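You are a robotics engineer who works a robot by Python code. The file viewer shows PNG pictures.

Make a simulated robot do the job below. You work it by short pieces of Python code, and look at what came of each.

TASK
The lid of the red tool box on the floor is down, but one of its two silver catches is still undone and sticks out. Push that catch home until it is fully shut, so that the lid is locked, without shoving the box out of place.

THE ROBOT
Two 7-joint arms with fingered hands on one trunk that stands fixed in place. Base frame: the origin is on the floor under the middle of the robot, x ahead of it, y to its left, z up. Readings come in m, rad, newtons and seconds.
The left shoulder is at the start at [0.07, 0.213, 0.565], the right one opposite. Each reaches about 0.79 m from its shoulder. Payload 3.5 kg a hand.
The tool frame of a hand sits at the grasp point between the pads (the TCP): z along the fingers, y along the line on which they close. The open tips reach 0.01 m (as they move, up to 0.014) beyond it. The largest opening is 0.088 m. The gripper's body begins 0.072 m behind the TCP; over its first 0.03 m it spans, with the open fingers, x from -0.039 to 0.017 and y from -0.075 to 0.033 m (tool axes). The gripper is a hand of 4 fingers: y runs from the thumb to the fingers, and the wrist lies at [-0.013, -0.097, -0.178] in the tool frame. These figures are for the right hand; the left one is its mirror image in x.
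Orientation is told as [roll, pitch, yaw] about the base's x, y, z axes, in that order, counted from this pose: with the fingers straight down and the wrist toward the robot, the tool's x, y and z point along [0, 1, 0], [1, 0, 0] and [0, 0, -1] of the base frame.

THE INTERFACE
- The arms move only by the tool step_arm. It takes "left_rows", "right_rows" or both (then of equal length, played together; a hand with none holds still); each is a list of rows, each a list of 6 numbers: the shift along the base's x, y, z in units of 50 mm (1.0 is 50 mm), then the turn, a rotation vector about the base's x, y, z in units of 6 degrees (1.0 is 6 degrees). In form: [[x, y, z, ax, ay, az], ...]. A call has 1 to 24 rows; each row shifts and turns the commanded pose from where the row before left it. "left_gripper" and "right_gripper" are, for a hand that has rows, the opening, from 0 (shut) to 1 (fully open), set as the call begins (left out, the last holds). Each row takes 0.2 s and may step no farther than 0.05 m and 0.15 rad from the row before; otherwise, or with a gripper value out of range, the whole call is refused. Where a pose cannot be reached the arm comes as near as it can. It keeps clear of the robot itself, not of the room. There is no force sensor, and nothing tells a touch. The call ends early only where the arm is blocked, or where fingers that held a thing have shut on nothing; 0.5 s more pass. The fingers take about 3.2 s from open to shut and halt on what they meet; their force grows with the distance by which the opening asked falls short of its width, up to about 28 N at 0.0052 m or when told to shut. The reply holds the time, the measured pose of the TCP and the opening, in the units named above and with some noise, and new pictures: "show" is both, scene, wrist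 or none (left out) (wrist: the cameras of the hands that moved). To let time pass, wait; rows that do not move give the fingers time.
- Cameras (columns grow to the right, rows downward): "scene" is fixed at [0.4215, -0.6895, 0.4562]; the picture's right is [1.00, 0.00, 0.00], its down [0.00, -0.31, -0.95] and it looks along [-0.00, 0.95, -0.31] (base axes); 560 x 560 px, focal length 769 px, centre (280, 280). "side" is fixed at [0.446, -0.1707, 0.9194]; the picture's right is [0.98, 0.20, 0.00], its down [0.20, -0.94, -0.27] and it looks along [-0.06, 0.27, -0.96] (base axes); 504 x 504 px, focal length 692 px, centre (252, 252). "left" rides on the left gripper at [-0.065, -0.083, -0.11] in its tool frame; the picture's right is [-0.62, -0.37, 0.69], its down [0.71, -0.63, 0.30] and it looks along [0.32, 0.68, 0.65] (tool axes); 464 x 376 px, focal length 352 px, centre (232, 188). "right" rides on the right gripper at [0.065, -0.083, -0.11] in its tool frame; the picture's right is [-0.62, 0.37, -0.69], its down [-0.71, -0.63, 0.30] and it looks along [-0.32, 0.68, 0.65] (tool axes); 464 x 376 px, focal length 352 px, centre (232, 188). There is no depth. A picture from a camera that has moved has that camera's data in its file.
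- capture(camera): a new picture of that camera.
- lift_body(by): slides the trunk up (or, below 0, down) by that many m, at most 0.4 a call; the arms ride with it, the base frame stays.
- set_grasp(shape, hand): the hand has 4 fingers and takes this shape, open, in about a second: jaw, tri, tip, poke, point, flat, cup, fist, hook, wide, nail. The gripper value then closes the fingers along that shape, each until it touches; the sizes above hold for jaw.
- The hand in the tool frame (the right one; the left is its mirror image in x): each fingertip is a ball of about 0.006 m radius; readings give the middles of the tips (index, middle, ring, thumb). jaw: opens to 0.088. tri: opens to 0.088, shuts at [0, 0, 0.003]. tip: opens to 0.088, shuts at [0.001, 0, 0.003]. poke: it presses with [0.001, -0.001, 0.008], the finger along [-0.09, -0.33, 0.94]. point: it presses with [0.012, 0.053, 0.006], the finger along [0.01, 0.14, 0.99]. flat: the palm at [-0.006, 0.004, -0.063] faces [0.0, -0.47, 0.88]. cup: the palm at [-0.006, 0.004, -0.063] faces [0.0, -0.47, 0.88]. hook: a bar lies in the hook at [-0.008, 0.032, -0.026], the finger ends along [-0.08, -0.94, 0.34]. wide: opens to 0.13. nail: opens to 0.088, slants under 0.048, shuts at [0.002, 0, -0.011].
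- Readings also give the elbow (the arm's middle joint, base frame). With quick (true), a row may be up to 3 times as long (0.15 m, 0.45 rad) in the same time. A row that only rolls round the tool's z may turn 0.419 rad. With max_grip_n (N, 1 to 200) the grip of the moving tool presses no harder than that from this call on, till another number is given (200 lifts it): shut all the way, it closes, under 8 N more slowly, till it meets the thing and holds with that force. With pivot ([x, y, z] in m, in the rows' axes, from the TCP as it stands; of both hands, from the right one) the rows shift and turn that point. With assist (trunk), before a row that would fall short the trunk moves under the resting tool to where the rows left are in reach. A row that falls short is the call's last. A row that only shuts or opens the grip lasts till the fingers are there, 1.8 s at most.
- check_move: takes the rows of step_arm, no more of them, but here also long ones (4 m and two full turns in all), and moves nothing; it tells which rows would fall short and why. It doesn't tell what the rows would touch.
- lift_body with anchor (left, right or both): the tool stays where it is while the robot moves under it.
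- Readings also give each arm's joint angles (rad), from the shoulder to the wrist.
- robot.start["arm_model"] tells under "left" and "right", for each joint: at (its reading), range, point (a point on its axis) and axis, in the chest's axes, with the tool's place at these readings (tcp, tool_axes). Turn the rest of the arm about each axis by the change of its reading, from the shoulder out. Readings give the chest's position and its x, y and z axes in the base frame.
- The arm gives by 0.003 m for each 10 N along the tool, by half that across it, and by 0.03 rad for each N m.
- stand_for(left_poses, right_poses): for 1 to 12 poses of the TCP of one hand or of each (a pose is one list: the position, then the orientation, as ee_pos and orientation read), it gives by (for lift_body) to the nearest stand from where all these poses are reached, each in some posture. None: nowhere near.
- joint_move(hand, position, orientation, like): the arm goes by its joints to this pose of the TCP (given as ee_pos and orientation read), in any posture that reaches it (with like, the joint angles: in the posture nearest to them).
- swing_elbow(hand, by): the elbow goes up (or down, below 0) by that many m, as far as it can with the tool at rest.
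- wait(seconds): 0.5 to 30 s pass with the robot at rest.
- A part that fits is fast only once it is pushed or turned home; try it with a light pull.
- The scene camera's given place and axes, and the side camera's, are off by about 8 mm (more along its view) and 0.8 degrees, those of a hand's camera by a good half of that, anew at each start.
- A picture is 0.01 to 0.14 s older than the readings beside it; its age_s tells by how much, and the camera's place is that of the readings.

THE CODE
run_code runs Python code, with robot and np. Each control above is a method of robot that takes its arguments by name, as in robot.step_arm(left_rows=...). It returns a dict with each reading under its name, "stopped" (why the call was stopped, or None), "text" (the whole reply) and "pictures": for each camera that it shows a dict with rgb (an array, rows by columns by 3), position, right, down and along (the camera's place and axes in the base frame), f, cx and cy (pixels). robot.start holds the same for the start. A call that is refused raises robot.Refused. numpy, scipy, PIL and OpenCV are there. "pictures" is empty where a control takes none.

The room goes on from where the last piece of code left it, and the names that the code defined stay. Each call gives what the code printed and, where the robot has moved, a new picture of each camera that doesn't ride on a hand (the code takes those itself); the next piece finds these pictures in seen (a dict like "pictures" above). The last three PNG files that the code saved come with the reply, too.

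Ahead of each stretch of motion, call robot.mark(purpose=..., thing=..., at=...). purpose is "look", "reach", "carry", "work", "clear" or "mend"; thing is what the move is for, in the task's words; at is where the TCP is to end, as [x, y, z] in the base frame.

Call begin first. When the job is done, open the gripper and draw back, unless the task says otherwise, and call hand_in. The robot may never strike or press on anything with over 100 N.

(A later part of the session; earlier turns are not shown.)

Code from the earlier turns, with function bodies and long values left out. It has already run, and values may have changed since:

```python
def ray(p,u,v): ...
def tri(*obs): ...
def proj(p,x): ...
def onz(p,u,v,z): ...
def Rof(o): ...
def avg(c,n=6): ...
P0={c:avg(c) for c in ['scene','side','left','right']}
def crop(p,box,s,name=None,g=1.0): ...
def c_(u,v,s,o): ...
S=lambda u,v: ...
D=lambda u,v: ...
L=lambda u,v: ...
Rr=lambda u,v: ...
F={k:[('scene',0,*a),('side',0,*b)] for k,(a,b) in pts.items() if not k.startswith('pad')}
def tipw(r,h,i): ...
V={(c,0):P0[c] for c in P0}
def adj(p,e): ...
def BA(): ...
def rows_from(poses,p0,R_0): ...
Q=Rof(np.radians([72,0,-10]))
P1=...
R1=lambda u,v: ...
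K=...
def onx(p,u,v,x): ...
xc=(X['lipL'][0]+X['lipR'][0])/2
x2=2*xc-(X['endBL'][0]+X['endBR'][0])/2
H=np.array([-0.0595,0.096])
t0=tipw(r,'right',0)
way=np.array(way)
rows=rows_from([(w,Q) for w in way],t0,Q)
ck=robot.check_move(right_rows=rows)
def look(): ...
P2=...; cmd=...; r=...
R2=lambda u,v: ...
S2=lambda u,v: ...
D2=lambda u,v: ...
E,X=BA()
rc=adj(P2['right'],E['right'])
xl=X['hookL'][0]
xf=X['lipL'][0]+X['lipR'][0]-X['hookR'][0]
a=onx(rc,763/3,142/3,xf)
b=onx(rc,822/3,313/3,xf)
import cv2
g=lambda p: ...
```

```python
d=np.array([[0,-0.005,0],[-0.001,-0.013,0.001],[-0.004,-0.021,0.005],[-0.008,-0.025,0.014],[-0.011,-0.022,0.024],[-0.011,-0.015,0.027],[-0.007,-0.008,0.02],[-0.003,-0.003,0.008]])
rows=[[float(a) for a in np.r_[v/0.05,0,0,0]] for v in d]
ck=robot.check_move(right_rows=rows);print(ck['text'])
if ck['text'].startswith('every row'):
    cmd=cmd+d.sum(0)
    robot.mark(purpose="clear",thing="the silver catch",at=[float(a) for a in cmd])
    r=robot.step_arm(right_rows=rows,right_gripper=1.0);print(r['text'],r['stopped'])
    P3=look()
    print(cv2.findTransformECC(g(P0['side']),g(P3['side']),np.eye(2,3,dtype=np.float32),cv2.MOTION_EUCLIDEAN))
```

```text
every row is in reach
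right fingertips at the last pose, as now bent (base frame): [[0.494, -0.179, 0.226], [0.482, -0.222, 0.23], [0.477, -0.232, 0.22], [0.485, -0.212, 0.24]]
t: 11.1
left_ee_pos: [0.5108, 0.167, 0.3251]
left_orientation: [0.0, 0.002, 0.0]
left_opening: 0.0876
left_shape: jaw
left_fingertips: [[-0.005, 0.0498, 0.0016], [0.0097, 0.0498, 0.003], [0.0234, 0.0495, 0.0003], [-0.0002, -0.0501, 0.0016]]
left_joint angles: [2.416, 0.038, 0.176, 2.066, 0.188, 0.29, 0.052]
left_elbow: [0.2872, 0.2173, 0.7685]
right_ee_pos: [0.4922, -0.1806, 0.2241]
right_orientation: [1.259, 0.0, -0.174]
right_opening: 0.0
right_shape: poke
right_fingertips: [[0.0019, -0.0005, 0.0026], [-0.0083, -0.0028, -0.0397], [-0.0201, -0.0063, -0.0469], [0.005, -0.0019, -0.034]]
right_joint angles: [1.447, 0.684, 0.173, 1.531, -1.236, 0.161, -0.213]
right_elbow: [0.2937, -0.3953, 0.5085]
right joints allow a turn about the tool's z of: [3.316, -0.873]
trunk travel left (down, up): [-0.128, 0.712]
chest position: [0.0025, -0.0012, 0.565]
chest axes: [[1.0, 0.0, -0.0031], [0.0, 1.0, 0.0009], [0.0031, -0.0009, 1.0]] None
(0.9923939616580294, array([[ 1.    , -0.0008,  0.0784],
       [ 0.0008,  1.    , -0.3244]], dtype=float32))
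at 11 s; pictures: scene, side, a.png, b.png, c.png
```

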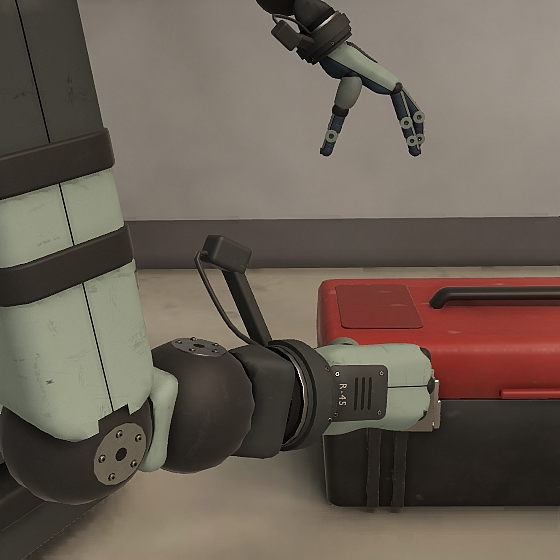

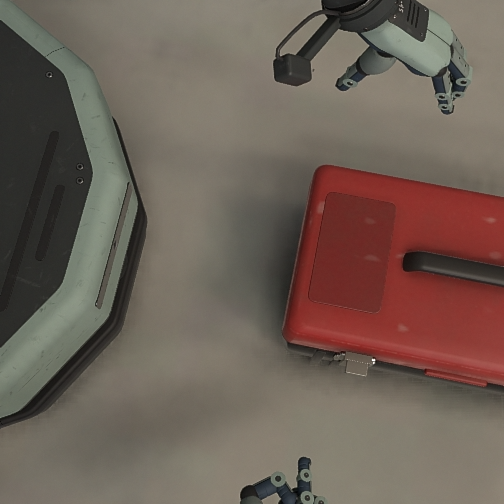

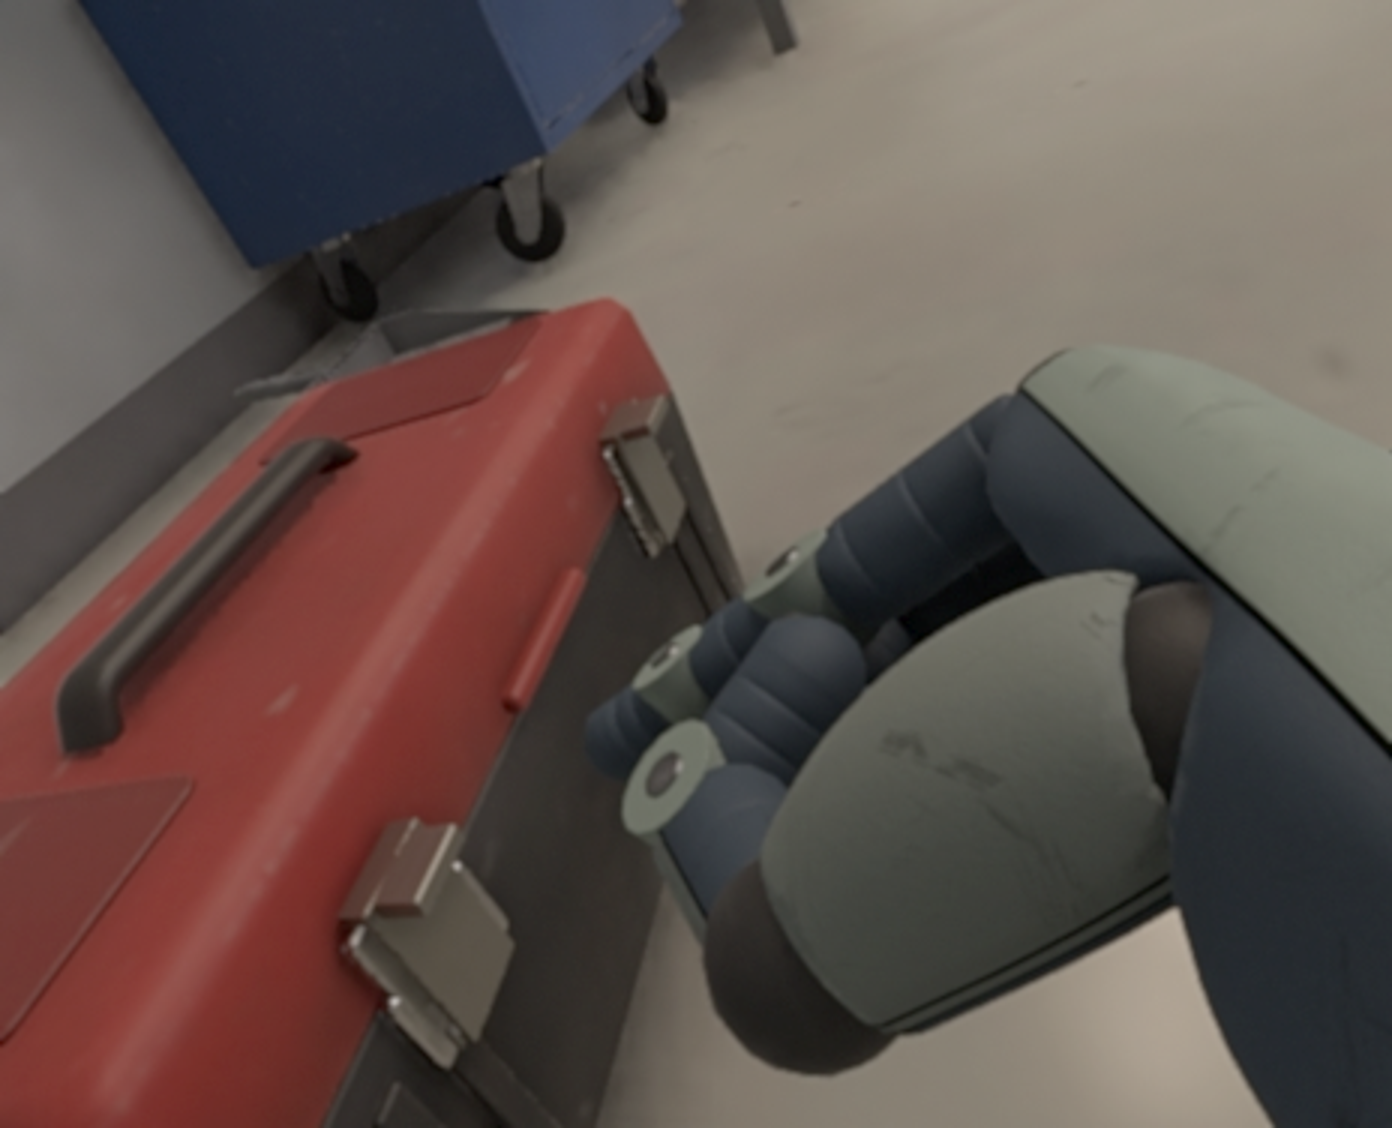

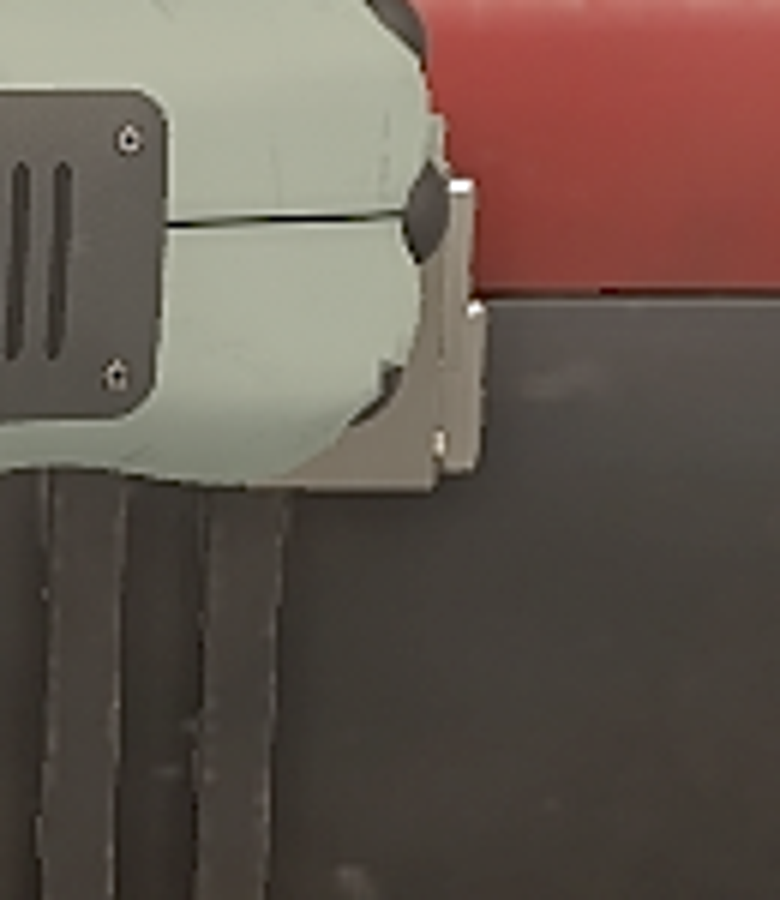

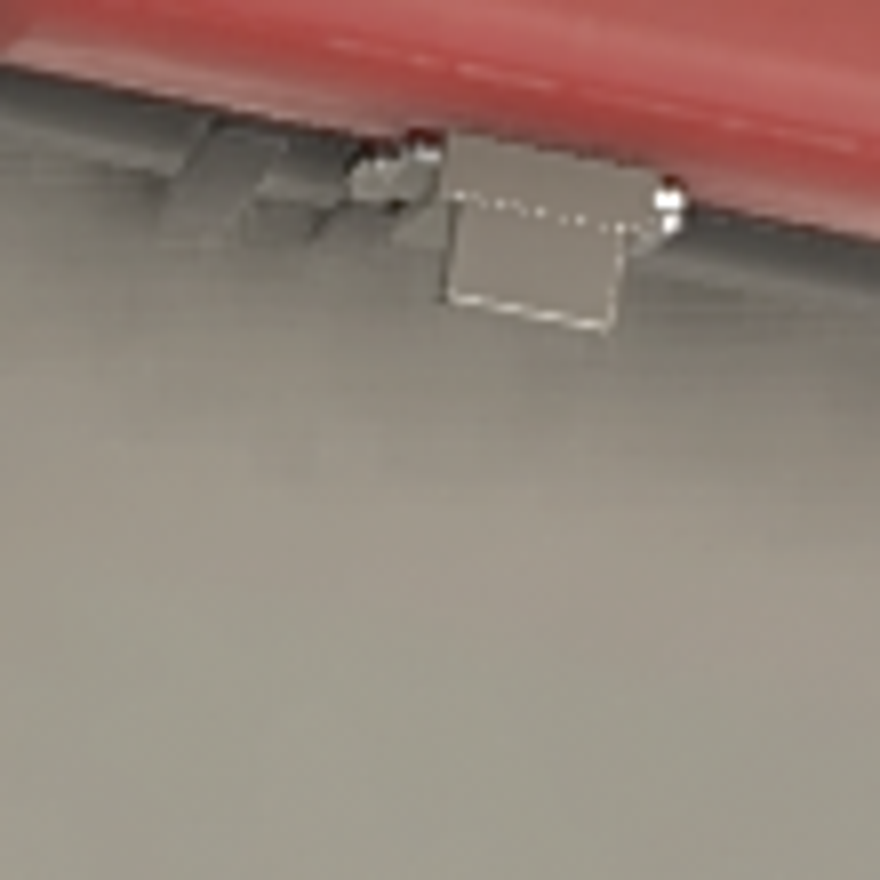

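Request:
hand_in()

```text
Handed in.
```

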